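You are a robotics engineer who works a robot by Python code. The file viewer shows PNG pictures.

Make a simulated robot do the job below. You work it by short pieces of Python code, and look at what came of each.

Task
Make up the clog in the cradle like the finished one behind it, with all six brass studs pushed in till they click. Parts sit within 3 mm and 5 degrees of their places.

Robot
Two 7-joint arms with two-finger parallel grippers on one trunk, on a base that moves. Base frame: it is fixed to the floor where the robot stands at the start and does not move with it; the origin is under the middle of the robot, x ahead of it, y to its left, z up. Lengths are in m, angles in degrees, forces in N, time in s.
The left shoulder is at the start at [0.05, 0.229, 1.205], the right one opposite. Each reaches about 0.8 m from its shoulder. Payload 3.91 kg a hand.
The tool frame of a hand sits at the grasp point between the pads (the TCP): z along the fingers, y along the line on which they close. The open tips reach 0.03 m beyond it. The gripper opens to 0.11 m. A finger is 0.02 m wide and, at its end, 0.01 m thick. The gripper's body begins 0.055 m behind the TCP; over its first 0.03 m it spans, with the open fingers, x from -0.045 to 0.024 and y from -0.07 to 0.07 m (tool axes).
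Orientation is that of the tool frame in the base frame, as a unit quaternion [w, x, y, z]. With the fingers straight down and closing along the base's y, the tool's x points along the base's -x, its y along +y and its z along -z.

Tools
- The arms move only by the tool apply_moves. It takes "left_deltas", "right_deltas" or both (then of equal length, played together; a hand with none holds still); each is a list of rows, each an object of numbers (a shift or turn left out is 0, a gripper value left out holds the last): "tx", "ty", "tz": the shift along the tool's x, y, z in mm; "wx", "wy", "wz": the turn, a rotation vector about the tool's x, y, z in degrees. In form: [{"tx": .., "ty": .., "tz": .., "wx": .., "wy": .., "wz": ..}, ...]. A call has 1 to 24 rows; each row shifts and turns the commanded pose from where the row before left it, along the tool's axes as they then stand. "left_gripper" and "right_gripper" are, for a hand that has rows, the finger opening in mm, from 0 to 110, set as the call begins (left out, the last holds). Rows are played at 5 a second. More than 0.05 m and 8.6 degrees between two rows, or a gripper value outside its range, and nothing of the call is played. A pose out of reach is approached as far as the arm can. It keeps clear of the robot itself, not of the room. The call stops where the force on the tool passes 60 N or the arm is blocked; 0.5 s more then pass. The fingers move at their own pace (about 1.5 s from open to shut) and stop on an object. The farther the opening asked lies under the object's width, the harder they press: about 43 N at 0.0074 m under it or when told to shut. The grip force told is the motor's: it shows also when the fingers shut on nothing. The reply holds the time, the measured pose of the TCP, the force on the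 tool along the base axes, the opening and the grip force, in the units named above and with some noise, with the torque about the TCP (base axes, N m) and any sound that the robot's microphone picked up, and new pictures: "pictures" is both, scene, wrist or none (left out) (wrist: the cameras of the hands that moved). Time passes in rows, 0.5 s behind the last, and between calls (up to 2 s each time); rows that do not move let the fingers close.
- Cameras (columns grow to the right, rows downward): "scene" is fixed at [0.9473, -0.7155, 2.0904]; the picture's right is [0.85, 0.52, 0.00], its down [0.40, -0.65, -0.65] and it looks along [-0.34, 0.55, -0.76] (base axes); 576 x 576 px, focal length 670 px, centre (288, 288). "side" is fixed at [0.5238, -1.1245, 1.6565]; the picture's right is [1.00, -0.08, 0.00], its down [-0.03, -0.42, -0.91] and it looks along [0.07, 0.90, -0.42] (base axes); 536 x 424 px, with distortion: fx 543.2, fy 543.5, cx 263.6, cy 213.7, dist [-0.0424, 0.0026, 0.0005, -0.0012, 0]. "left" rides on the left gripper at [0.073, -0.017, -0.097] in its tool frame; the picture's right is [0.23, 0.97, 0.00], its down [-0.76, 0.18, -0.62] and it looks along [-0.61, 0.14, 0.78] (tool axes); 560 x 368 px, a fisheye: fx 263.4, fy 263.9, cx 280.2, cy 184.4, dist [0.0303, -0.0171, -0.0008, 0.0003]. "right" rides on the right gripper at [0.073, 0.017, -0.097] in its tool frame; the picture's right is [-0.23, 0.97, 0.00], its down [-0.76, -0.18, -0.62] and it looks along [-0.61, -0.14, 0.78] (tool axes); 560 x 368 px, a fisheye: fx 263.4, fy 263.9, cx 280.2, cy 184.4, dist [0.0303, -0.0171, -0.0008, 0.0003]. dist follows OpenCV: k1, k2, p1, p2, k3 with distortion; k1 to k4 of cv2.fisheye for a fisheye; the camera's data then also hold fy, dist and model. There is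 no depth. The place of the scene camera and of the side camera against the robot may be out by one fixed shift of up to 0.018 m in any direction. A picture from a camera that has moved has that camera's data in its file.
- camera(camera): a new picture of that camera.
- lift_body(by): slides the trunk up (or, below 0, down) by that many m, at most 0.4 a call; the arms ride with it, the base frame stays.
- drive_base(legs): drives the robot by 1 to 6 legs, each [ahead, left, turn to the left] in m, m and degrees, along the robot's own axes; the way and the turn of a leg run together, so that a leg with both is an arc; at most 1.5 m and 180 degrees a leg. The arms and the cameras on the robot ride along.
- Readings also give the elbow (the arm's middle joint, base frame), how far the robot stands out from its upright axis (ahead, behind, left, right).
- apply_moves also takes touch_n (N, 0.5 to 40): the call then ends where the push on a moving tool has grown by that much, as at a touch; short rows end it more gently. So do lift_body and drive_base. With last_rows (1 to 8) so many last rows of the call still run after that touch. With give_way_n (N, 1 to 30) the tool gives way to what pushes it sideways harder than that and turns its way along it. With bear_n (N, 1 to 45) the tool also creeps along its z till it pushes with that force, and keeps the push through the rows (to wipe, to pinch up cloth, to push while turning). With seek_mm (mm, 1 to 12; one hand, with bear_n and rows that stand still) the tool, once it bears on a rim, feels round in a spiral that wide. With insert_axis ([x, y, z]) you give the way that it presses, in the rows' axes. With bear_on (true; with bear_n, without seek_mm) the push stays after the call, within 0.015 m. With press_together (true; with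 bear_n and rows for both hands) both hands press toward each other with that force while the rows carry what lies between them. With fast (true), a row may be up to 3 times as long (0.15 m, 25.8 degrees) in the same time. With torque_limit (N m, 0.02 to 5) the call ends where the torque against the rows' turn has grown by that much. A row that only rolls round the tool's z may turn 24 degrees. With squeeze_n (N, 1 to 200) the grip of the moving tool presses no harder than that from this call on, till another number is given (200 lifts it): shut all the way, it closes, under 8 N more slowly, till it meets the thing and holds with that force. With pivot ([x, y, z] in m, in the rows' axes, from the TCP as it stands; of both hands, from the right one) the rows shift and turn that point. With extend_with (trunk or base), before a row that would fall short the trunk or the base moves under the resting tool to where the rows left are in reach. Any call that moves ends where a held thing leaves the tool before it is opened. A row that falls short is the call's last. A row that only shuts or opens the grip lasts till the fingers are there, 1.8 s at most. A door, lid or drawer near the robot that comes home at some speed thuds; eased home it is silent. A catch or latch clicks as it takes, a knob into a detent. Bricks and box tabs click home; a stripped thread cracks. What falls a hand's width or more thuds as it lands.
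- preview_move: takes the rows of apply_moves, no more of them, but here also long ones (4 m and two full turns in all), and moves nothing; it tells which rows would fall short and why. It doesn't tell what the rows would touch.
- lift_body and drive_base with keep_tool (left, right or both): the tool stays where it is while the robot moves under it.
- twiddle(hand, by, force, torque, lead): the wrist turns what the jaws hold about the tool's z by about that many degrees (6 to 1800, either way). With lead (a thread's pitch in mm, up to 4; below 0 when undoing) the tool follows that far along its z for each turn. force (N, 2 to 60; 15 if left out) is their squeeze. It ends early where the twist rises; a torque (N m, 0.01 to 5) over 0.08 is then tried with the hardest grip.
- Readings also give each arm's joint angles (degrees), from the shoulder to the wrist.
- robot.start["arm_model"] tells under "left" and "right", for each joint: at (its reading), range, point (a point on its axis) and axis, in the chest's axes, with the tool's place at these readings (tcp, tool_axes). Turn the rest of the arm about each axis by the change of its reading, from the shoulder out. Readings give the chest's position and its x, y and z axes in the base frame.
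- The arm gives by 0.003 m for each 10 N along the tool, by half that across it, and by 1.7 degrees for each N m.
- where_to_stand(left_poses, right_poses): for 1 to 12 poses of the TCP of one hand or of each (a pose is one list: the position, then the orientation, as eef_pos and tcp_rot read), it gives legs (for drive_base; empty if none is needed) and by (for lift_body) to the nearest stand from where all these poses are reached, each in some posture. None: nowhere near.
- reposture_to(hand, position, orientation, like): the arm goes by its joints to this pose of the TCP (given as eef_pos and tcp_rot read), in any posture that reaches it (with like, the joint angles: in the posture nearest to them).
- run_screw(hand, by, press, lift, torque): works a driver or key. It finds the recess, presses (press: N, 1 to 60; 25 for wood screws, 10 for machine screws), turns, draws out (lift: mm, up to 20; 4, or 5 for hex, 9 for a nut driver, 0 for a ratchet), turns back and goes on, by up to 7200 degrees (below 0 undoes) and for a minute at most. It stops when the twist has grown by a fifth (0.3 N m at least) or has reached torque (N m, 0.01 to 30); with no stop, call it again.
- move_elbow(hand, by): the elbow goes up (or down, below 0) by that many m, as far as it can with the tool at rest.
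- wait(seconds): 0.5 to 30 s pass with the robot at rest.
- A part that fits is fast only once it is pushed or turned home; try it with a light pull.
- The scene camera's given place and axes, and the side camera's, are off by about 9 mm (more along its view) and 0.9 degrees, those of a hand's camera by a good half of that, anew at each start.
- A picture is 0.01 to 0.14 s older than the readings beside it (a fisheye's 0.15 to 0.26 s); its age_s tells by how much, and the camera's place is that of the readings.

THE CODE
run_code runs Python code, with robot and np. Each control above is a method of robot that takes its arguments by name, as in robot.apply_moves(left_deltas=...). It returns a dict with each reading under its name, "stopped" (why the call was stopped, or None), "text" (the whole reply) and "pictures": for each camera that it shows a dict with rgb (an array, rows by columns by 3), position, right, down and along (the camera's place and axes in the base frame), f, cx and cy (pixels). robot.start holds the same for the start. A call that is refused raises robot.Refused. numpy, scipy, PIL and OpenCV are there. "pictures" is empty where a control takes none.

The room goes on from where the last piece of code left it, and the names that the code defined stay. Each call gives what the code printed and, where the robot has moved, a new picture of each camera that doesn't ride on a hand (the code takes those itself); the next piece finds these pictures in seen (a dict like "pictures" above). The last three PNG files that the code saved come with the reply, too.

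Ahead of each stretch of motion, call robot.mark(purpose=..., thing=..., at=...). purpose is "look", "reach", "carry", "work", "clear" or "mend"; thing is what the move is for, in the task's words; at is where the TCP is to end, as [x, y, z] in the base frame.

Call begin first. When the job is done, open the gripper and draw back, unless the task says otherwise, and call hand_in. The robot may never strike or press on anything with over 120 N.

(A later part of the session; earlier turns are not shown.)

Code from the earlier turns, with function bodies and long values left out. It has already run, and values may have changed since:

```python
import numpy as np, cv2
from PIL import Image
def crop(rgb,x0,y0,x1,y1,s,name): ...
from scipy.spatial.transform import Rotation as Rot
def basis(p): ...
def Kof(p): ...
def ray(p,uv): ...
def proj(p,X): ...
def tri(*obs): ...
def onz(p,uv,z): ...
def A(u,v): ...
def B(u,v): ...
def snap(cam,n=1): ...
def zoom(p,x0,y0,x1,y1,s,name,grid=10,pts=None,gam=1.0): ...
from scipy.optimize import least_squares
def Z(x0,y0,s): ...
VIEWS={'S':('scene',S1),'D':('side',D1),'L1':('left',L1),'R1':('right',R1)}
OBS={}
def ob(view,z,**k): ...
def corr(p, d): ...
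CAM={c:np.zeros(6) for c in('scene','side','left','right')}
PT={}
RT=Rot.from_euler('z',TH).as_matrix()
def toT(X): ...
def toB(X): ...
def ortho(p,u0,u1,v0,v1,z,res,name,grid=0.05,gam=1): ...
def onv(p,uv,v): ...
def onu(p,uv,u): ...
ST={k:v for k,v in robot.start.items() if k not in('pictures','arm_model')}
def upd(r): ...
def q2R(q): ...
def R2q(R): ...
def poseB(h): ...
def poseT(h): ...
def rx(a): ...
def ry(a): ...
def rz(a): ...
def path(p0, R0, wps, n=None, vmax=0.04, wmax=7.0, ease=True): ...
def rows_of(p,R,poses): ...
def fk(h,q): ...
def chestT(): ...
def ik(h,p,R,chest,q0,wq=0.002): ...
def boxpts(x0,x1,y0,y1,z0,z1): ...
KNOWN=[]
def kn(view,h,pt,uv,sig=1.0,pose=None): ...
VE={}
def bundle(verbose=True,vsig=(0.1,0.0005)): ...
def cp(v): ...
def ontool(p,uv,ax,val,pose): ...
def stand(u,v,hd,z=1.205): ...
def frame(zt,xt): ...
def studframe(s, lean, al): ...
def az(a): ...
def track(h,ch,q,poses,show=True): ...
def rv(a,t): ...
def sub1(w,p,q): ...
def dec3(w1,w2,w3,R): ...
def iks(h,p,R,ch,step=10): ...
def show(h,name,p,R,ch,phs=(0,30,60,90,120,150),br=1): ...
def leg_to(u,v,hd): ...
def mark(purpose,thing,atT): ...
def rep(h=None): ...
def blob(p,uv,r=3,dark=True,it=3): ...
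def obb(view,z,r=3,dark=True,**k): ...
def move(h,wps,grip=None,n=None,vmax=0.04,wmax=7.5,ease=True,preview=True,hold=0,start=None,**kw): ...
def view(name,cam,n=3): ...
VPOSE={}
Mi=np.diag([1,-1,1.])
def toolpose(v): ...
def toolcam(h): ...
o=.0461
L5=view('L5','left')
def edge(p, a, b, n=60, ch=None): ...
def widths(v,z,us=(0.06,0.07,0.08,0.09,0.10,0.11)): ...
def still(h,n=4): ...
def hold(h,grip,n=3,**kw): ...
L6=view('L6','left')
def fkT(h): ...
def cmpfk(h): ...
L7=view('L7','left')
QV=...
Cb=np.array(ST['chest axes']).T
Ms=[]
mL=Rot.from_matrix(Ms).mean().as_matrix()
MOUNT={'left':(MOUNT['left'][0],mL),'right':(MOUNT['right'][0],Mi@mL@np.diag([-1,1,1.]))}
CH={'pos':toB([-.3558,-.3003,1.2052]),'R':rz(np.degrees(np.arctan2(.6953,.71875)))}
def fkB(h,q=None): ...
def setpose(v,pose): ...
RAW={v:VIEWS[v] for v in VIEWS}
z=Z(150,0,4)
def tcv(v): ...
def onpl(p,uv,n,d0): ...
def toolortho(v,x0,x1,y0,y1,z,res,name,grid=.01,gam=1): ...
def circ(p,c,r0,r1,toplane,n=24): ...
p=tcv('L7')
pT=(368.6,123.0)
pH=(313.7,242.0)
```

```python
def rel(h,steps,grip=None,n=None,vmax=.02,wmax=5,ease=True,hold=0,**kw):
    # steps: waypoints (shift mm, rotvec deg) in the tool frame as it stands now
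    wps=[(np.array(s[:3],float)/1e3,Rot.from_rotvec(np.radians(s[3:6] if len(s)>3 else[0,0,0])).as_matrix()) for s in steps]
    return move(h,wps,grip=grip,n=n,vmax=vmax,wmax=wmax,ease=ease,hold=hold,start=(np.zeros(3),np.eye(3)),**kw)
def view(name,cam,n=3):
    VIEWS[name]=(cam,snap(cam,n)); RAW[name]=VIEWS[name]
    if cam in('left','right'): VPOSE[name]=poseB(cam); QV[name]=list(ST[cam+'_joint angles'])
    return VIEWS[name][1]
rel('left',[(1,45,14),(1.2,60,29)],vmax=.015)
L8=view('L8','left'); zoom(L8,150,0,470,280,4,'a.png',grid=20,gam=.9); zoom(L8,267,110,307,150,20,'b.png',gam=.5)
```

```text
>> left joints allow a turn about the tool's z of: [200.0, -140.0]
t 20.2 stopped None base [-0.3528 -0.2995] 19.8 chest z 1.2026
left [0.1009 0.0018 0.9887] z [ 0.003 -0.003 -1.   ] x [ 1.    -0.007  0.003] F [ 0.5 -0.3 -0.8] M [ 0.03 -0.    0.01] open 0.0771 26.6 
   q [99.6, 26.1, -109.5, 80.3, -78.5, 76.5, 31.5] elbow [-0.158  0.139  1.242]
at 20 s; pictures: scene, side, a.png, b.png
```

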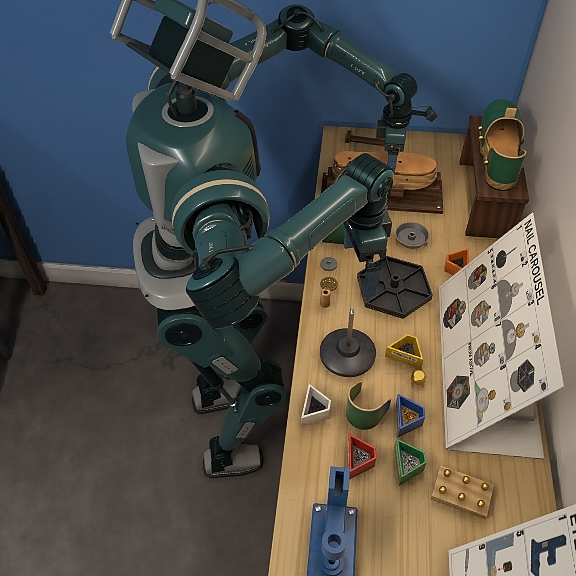

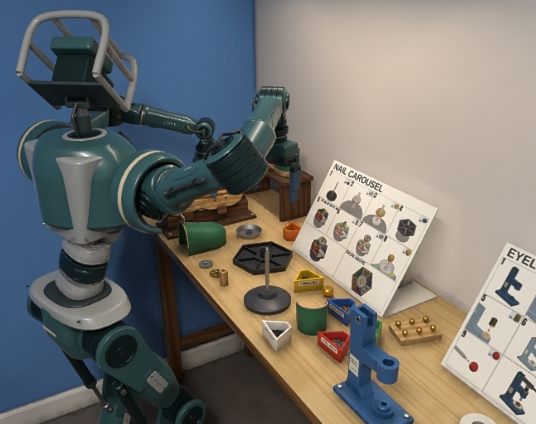

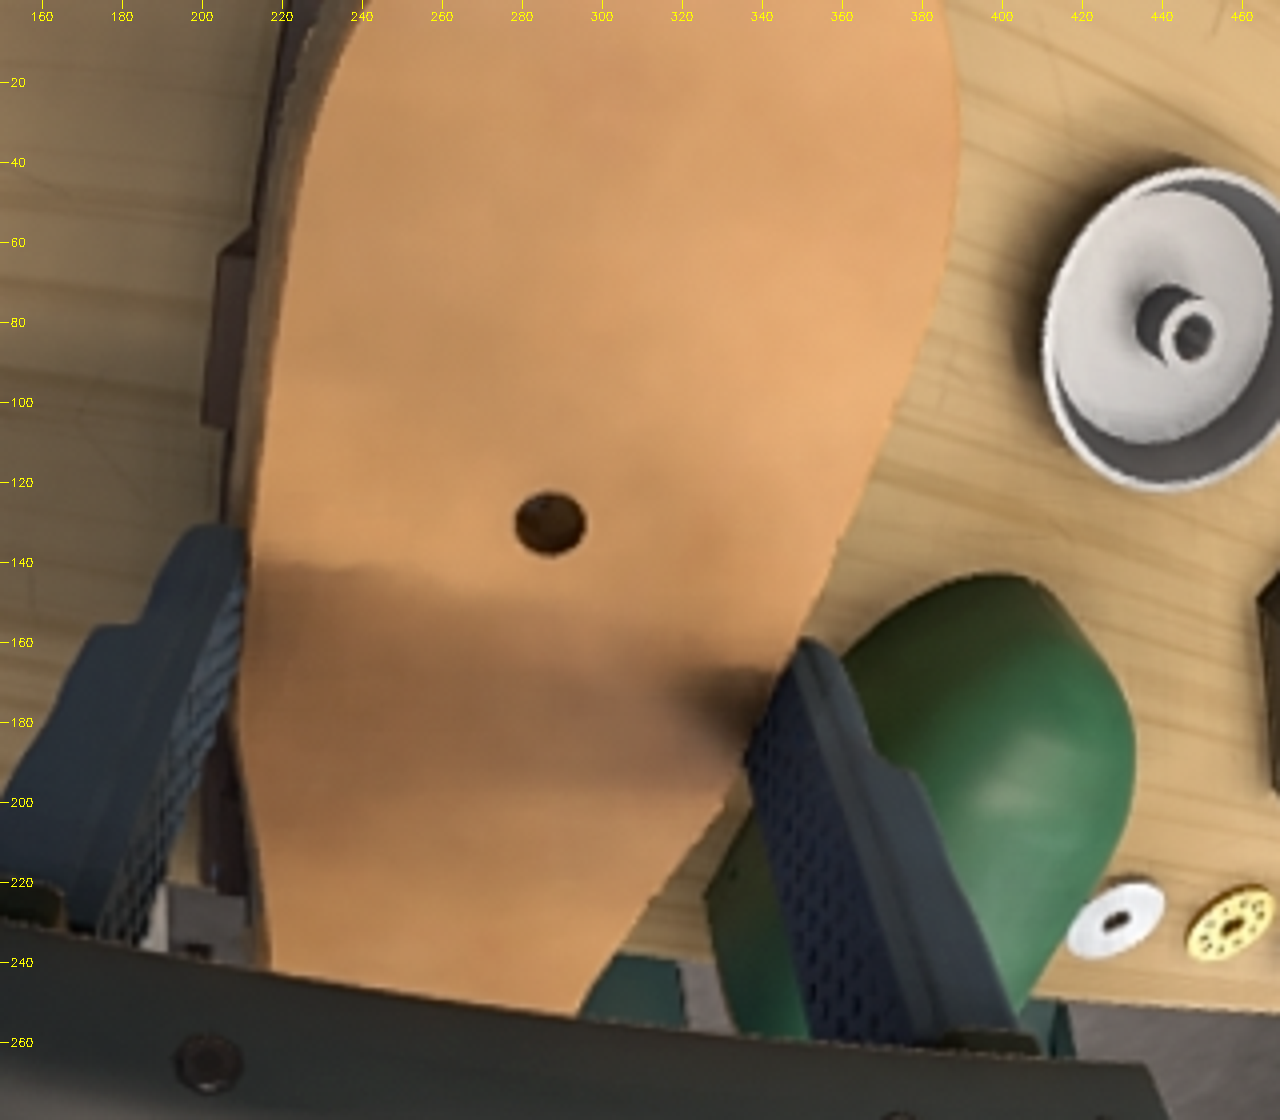

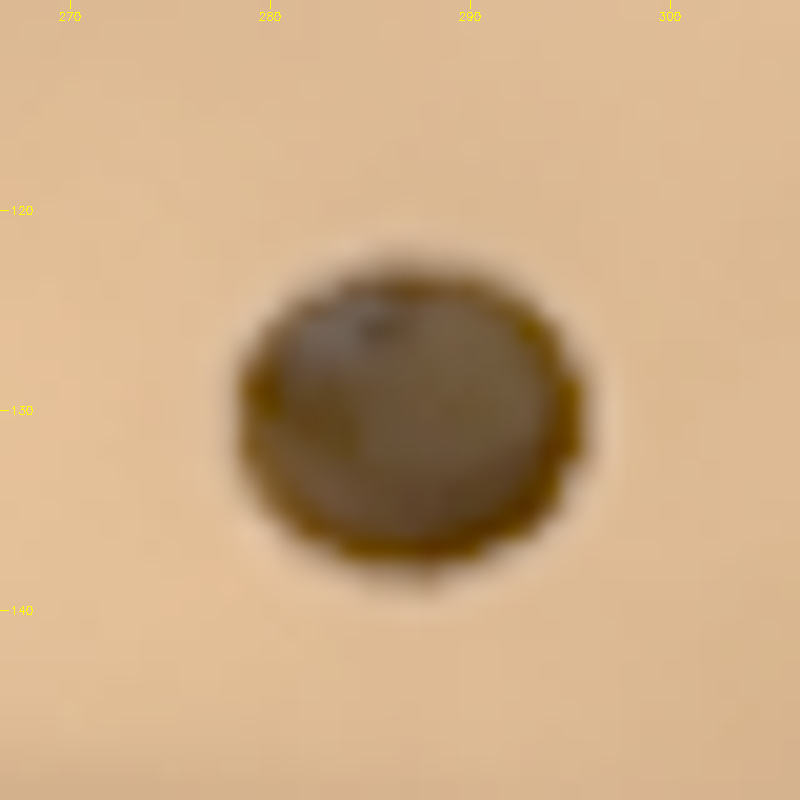

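```python
def ring(c,r,n=40,ax=2):
    a=np.linspace(0,2*np.pi,n,endpoint=False); e=np.eye(3)[[i for i in range(3) if i!=ax]]
    return np.array(c)+r*(np.outer(np.cos(a),e[0])+np.outer(np.sin(a),e[1]))
L8b=snap('left',8); p=tcv('L8')
im=np.clip((L8b['rgb'].astype(float)-5)*4.5,0,255).astype(np.uint8)
zoom(im,272,112,302,142,28,'a.png',pts=np.r_[proj(p,ring((.0232,0,.0325),.0033)),proj(p,ring((.0232,0,.0225),.0047,16))],grid=5)
zoom(im,272,112,302,142,28,'b.png',grid=5)
print(proj(p,[(.0232,0,.0325),(.0242,0,.0325),(.0232,.001,.0325)]))
print(fkB('left')[0]-fkB('left',QV['L7'])[0], toT(fkB('left')[0])-toT(fkB('left',QV['L7'])[0]))
```

```text
[[286.6144 122.7039]
 [287.039  121.1267]
 [288.3502 123.0684]]
[ 0.025  -0.0559 -0.03  ] [-0.0005 -0.0612 -0.03  ]
at 20 s; pictures: a.png, b.png
```

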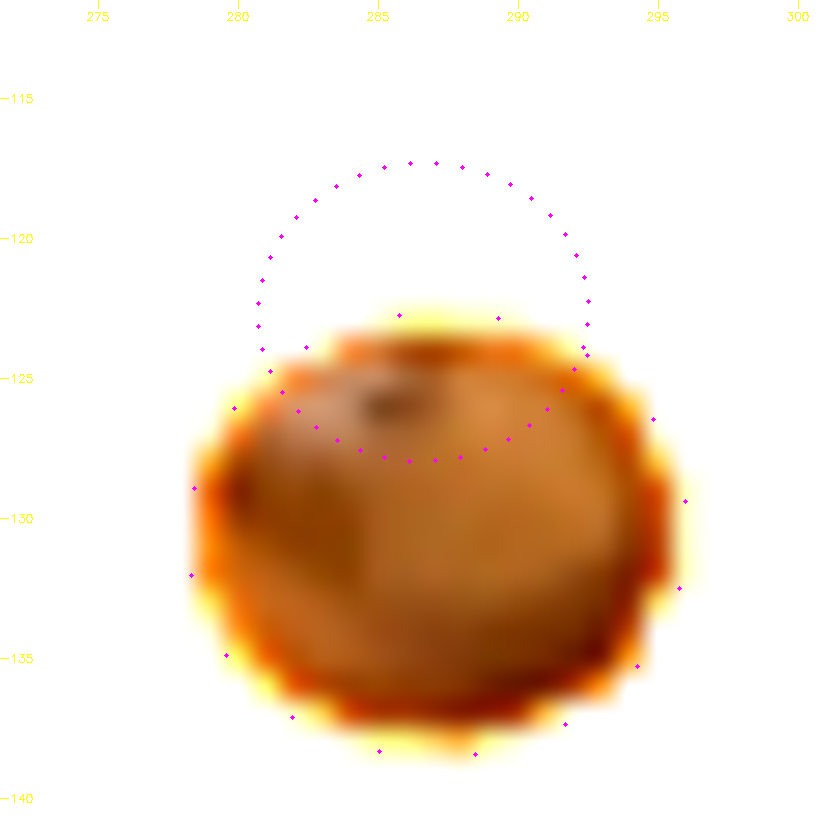

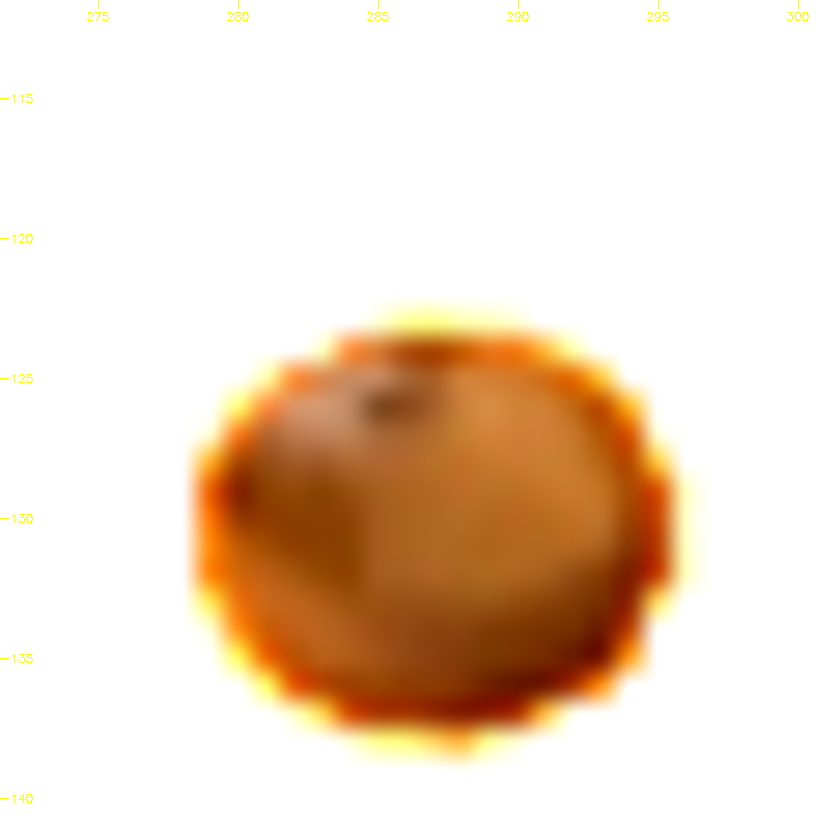

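```python
def shift(a,b,box):
    x0,y0,x1,y1=box; f=lambda p:np.asarray(p['rgb'],np.float32).mean(2)[y0:y1,x0:x1]
    W=np.eye(2,3,dtype=np.float32); cv2.findTransformECC(f(a),f(b),W,cv2.MOTION_TRANSLATION,(3,100,1e-6),None,3); return W[:,2]
print('L5->L6',shift(L5,L6,(470,100,550,300)),shift(L5,L6,(150,20,200,110)))
print(L8b['age_s']); upd(robot.wait(seconds=.5)); rep('left'); L9=view('L9','left',4); print(L9['age_s'])
print('L8->L9',shift(L8b,L9,(400,30,480,130)),shift(L8b,L9,(410,210,480,250)))
im=np.clip((L9['rgb'].astype(float)-5)*4.5,0,255).astype(np.uint8)
zoom(im,272,112,302,142,28,'a.png',pts=np.r_[proj(p,ring((.0232,0,.0325),.0033))],grid=5)
```

```text
L5->L6 [0.9528 0.9507] [0.0528 0.919 ]
0.196
t 20.7 stopped None base [-0.3528 -0.2995] 19.8 chest z 1.2026
left [0.1005 0.002  0.9878] z [ 0.002 -0.002 -1.   ] x [ 1.    -0.002  0.002] F [-0.4 -0.1 -0.4] M [ 0.03 -0.    0.  ] open 0.0771 27.2 
   q [99.6, 26.1, -109.5, 80.2, -78.5, 76.5, 31.4] elbow [-0.158  0.139  1.242]
0.205
L8->L9 [0.0276 0.083 ] [-0.0503  0.2409]
at 21 s; pictures: scene, side, a.png
```

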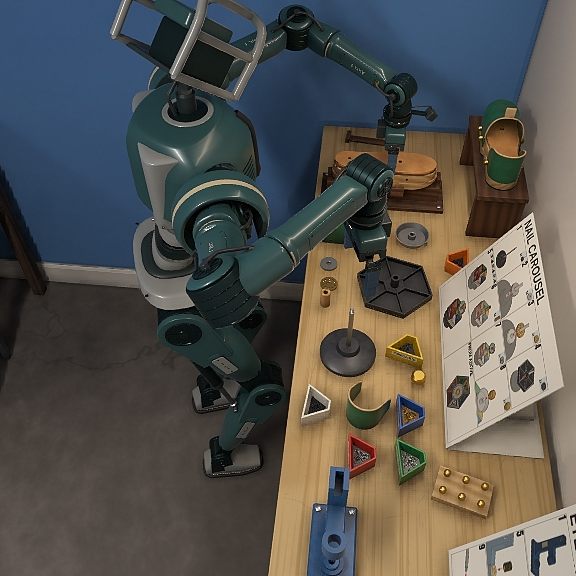

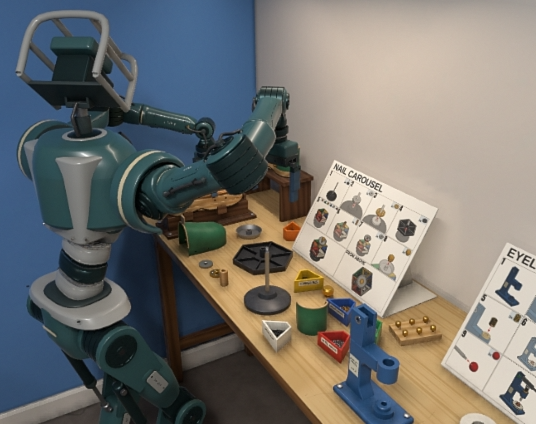

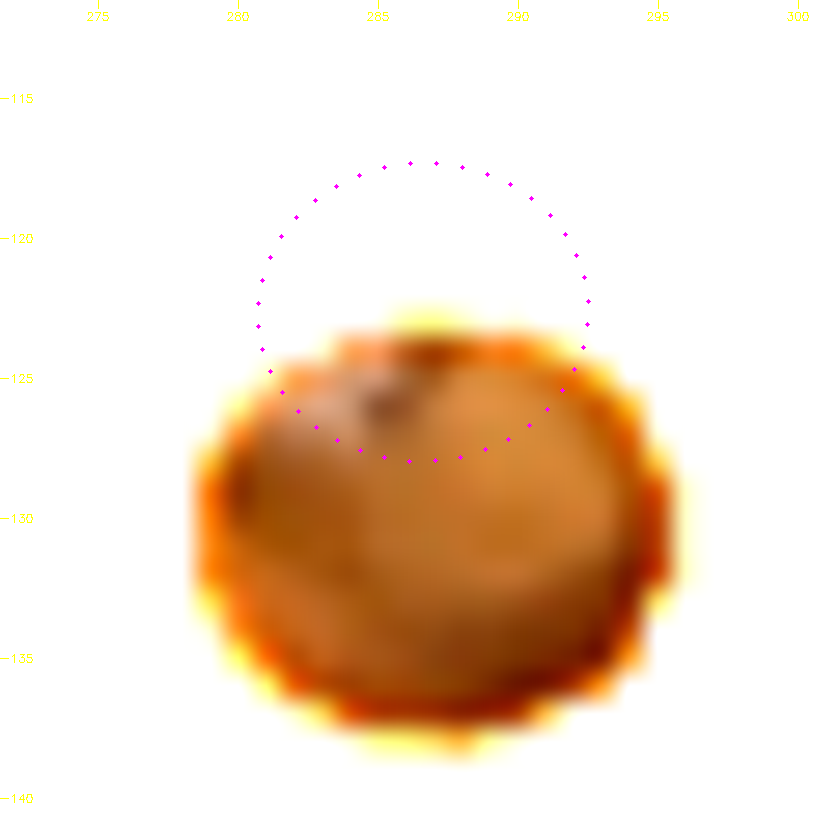

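```python
rel('left',[(-.2,-3.0,1.5)],hold=1)
L10=view('L10','left',5)
im=np.clip((L10['rgb'].astype(float)-5)*4.5,0,255).astype(np.uint8)
zoom(im,272,112,302,142,28,'a.png',pts=np.r_[proj(p,ring((.0232,0,.031),.0035))],grid=5)
print(shift(L9,L10,(400,30,480,130)))
S2=snap('scene',4); zoom(S2,320,135,450,215,9,'b.png'); toolortho('L10',-.1,.1,-.07,.07,.036,.0002,'c.png',gam=.7)
```

```text
>> left joints allow a turn about the tool's z of: [200.0, -140.0]
t 21.1 stopped None base [-0.3528 -0.2995] 19.8 chest z 1.2026
left [0.102  0.005  0.9865] z [ 0.002 -0.002 -1.   ] x [ 1.    -0.002  0.002] F [ 0.1 -0.7 -0.4] M [-0.    0.02  0.  ] open 0.0771 27.3 
   q [99.5, 26.5, -109.5, 80.1, -78.6, 76.5, 31.0] elbow [-0.161  0.141  1.241]
[1.2126 0.3873]
at 21 s; pictures: scene, side, a.png, b.png, c.png
```

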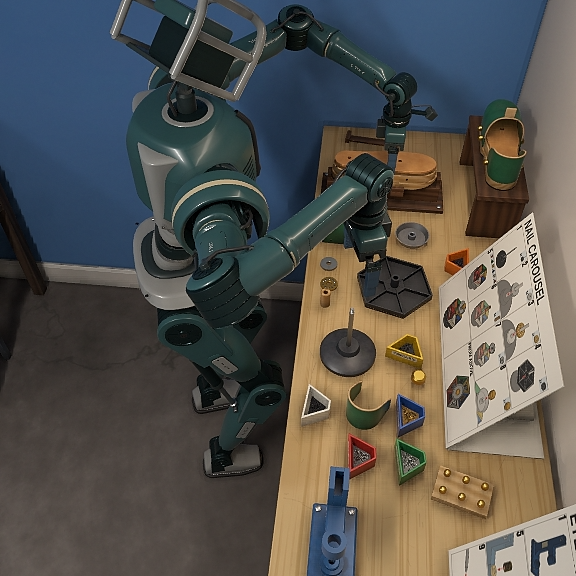

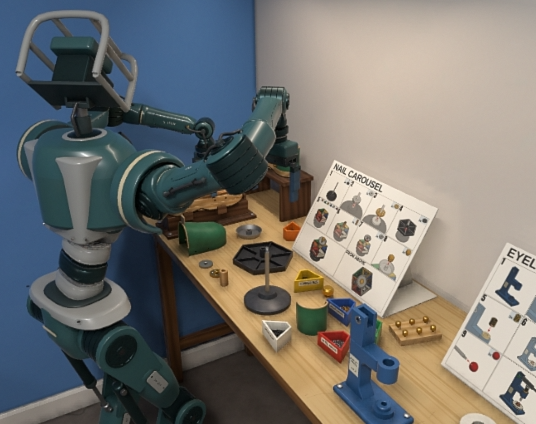

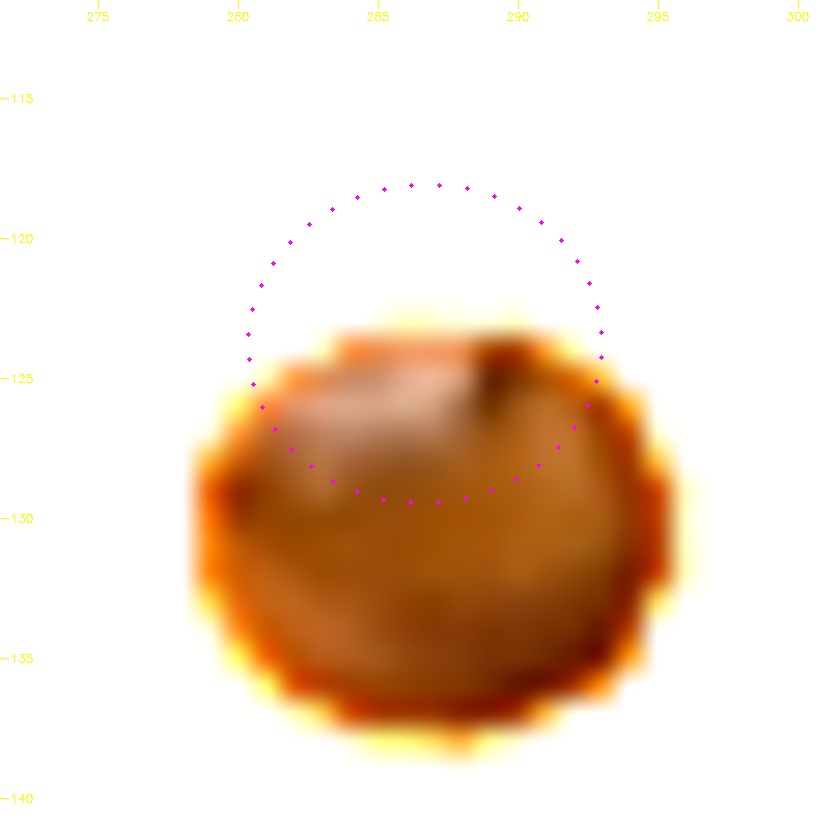

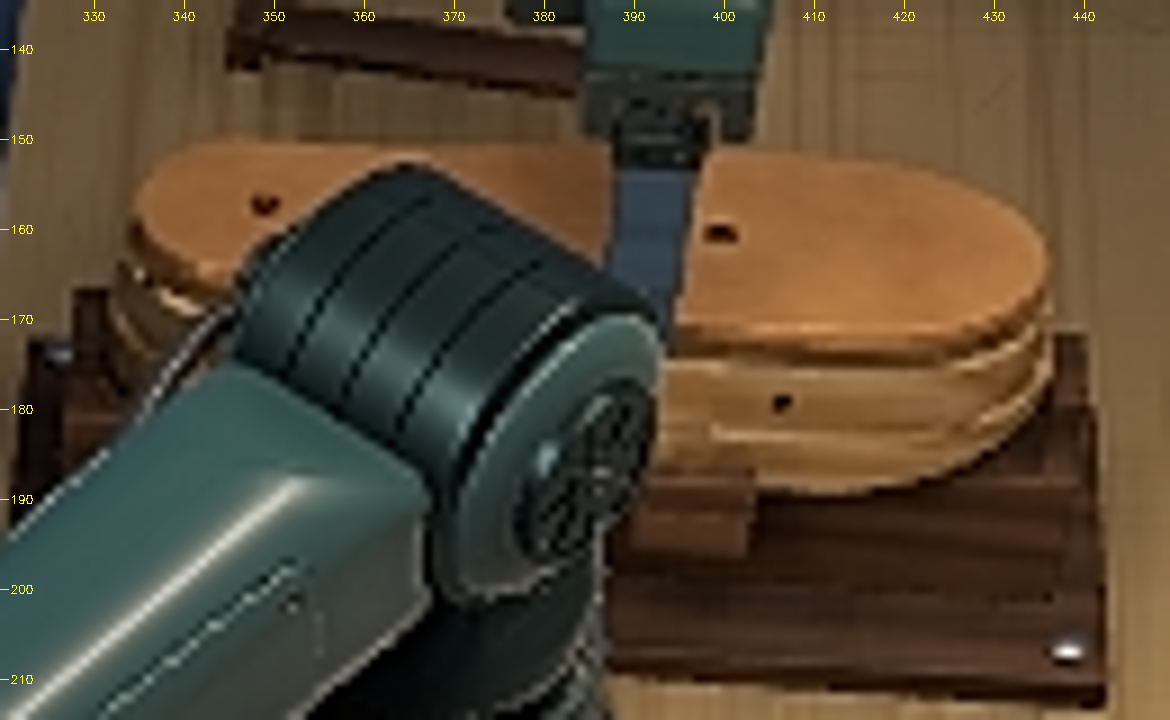

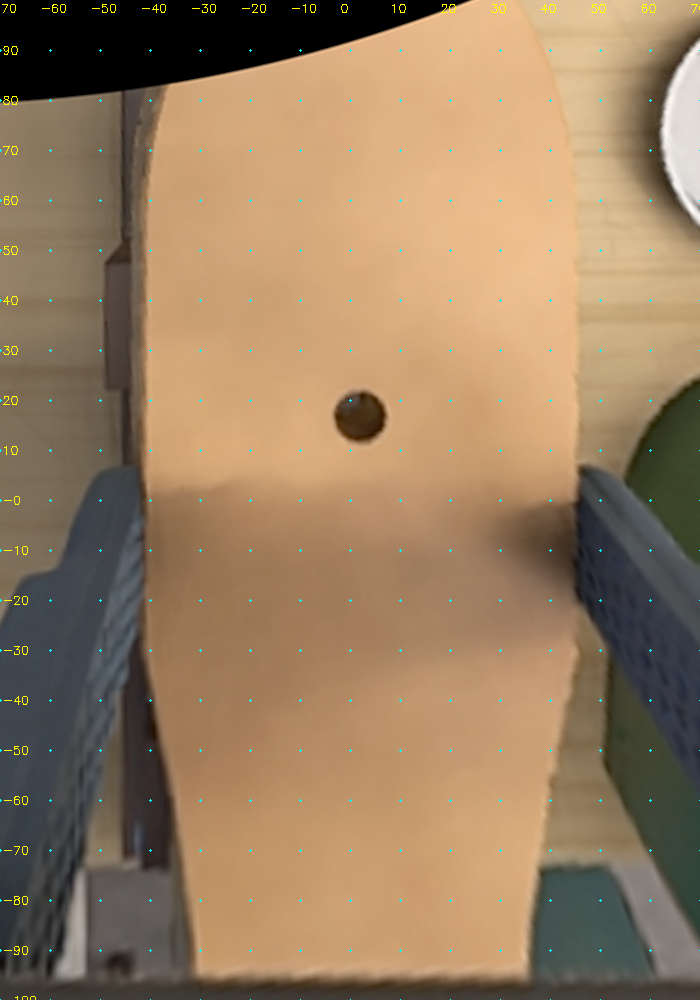

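```python
upd(robot.wait(seconds=.5)); rep('left'); L10=view('L10','left',5)
im=np.clip((L10['rgb'].astype(float)-5)*4.5,0,255).astype(np.uint8)
zoom(im,272,112,302,142,28,'a.png',pts=np.r_[proj(p,ring((.0232,0,.031),.0035))],grid=5)
print(shift(L9,L10,(400,30,480,130)))
S2=snap('scene',4); S=cp('S')
for n,uv in(('pegH',(348.9,157.3)),('pegT',(399.5,160.3))):
    b_=blob(S2,uv,2); print(n,b_,toT(onz(S,b_,.9645)),toT(PT[n]))
```

```text
t 21.6 stopped None base [-0.3528 -0.2995] 19.8 chest z 1.2026
left [0.102  0.005  0.9864] z [ 0.002 -0.002 -1.   ] x [ 1.    -0.002  0.002] F [-0.1 -0.  -1.3] M [ 0.01 -0.02  0.01] open 0.0771 27.1 
   q [99.5, 26.5, -109.5, 80.1, -78.6, 76.5, 31.1] elbow [-0.161  0.141  1.241]
[3.1245 1.2455]
pegH [348.9178 157.4313] [-0.0041  0.0059  0.9645] [-0.0049  0.0055  0.9533]
pegT [399.6062 160.5527] [0.1267 0.0053 0.9645] [0.1259 0.0047 0.9537]
at 22 s; pictures: scene, side, a.png
```

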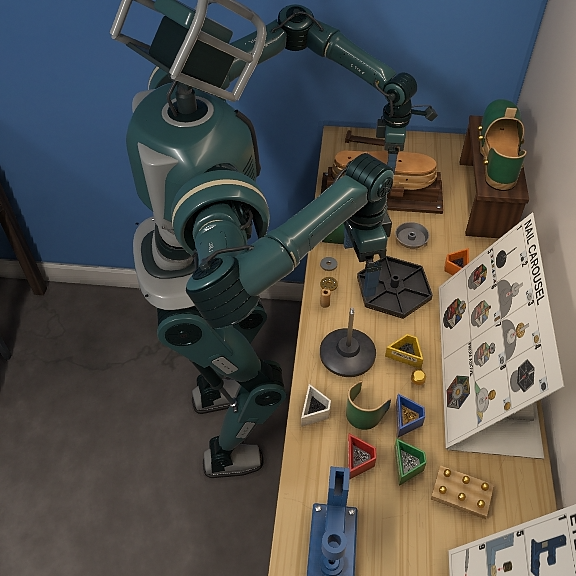

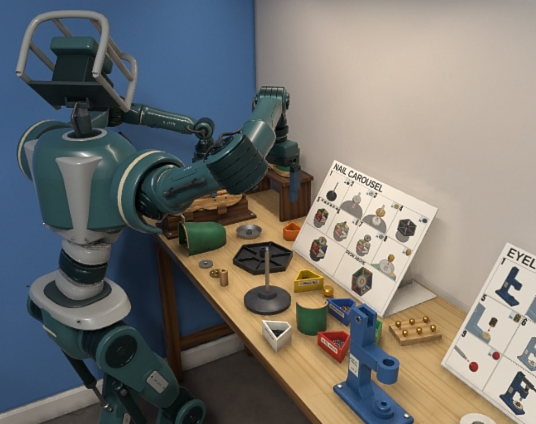

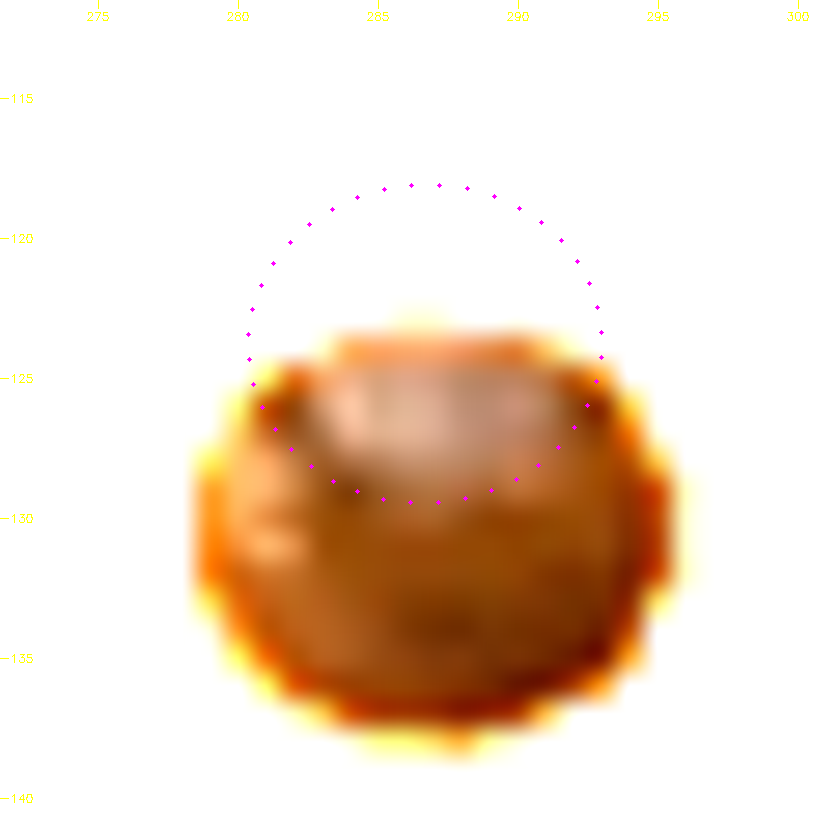

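```python
def view(name,cam,n=3,settle=True):
    if settle: upd(robot.wait(seconds=.5))
    VIEWS[name]=(cam,snap(cam,n)); RAW[name]=VIEWS[name]
    if cam in('left','right'):
        VPOSE[name]=poseB(cam); QV[name]=list(ST[cam+'_joint angles']); setpose(name,fkB(cam))
    return VIEWS[name][1]
z0=toT(fkB('left')[0])[2]
rel('left',[(0,0,10)],n=8,ease=False,touch_n=4)
L11=view('L11','left',4); rep('left'); print('sank',z0-toT(fkB('left')[0])[2])
zoom(L11,150,0,470,280,4,'a.png',grid=20,gam=.9); zoom(L11,267,110,307,150,20,'b.png',gam=.6)
S2=snap('scene',4); zoom(S2,320,135,450,215,9,'c.png')
```

```text
>> left joints allow a turn about the tool's z of: [200.0, -140.0]
>> stopped in row 7 (left hand): the force on the tool changed by as much as was asked; the commanded pose now lies on the row's line, as far along as the tool got
t 23.5 stopped stopped in row 7 (left hand): the force on the tool changed by as much as was asked; the commanded pose now lies on the row's line, as far along as the tool got base [-0.3528 -0.2995] 19.8 chest z 1.2026
left [0.0996 0.0051 0.9851] z [ 0.002 -0.002 -1.   ] x [ 1.    -0.002  0.002] F [-0.5  0.   0.4] M [ 0.02  0.   -0.05] open 0.0771 27.4 
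   q [99.1, 26.3, -109.6, 80.0, -78.9, 76.2, 31.1] elbow [-0.159  0.137  1.24 ]
t 24.0 stopped None base [-0.3528 -0.2995] 19.8 chest z 1.2026
left [0.0996 0.0051 0.9851] z [ 0.001 -0.004 -1.   ] x [ 1.    -0.005  0.001] F [-0.2  0.5 -0.1] M [ 0.05 -0.    0.01] open 0.0771 27.0 
   q [99.1, 26.3, -109.6, 80.0, -78.9, 76.2, 31.1] elbow [-0.159  0.137  1.24 ]
sank 0.003839712266214379
at 24 s; pictures: scene, side, a.png, b.png, c.png
```

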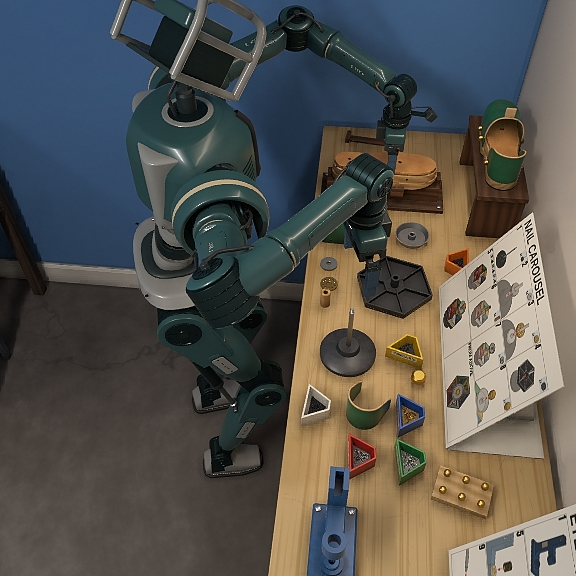

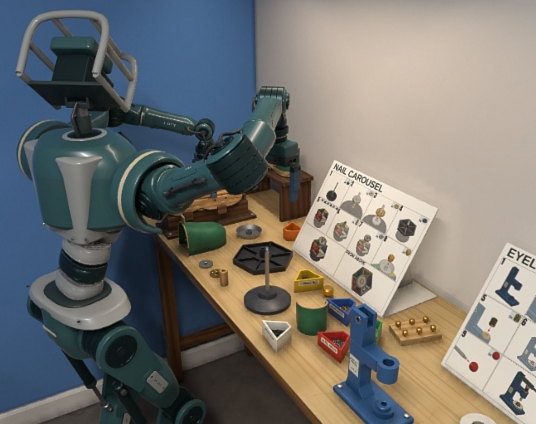

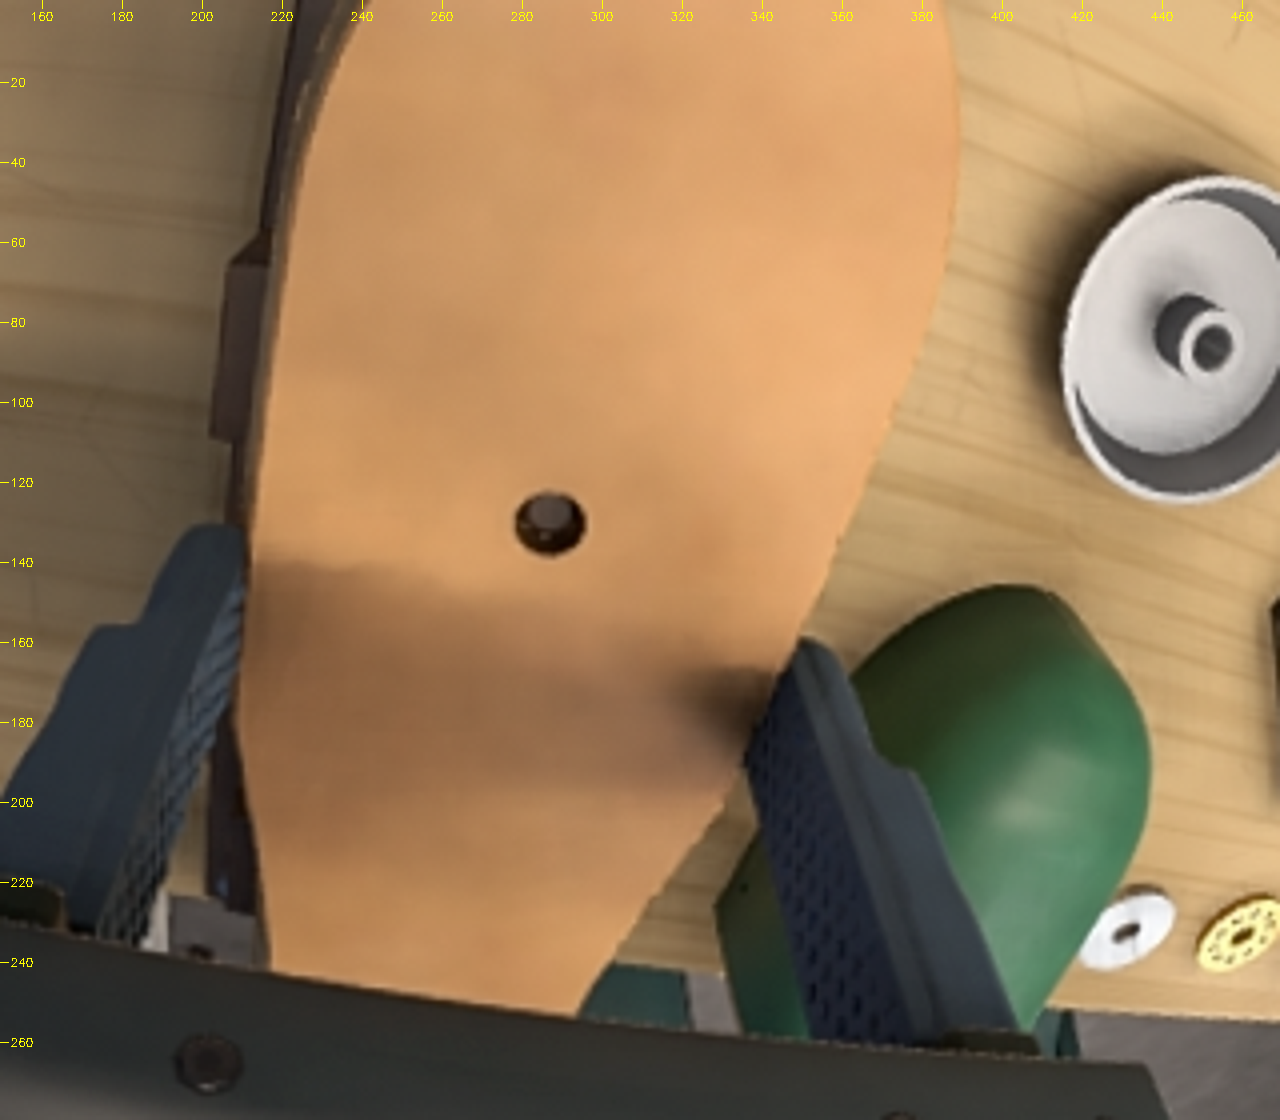

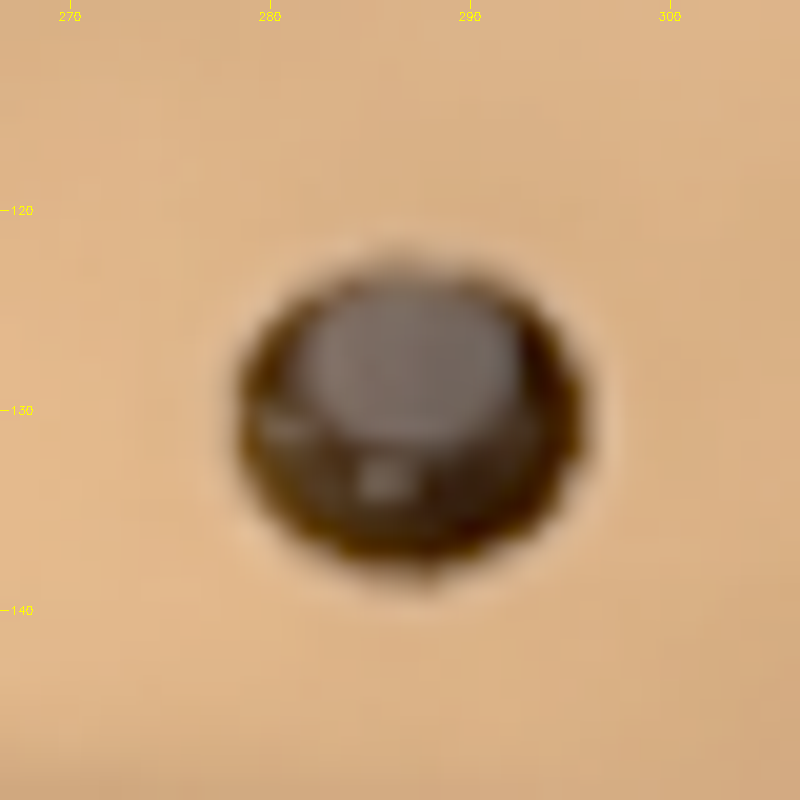

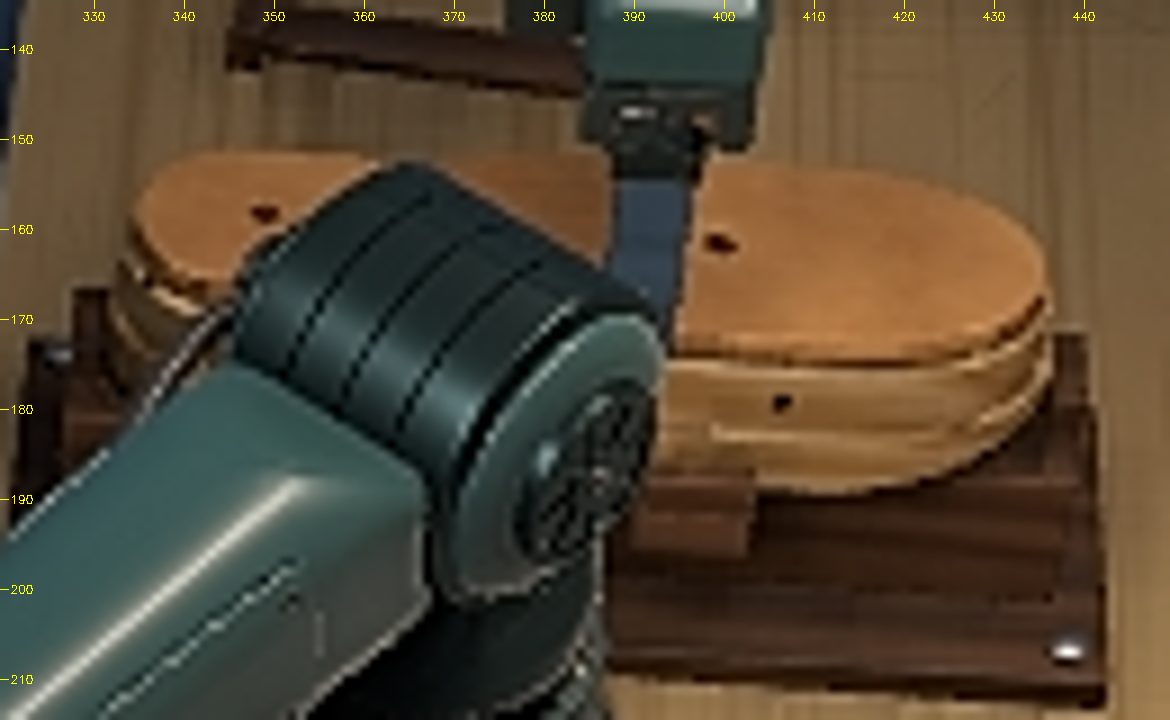

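```python
mark('clear','insole',(.1,.005,.984))
hold('left',92,1)
L12=view('L12','left',4); 
zoom(L12,150,0,470,280,4,'a.png',grid=20,gam=.9); zoom(L12,267,110,307,150,20,'b.png',gam=.6)
S2=snap('scene',4); zoom(S2,320,135,450,215,9,'c.png')
```

```text
>> left joints allow a turn about the tool's z of: [200.0, -140.0]
t 24.5 stopped None base [-0.3528 -0.2995] 19.8 chest z 1.2026
left [0.0996 0.0051 0.9851] z [ 0.002 -0.002 -1.   ] x [ 1.    -0.005  0.002] F [-0.2 -0.5  0.4] M [-0.   -0.03 -0.05] open 0.0918 0.0 
   q [99.1, 26.3, -109.6, 80.0, -78.9, 76.2, 31.1] elbow [-0.159  0.137  1.24 ]
at 25 s; pictures: scene, side, a.png, b.png, c.png
```

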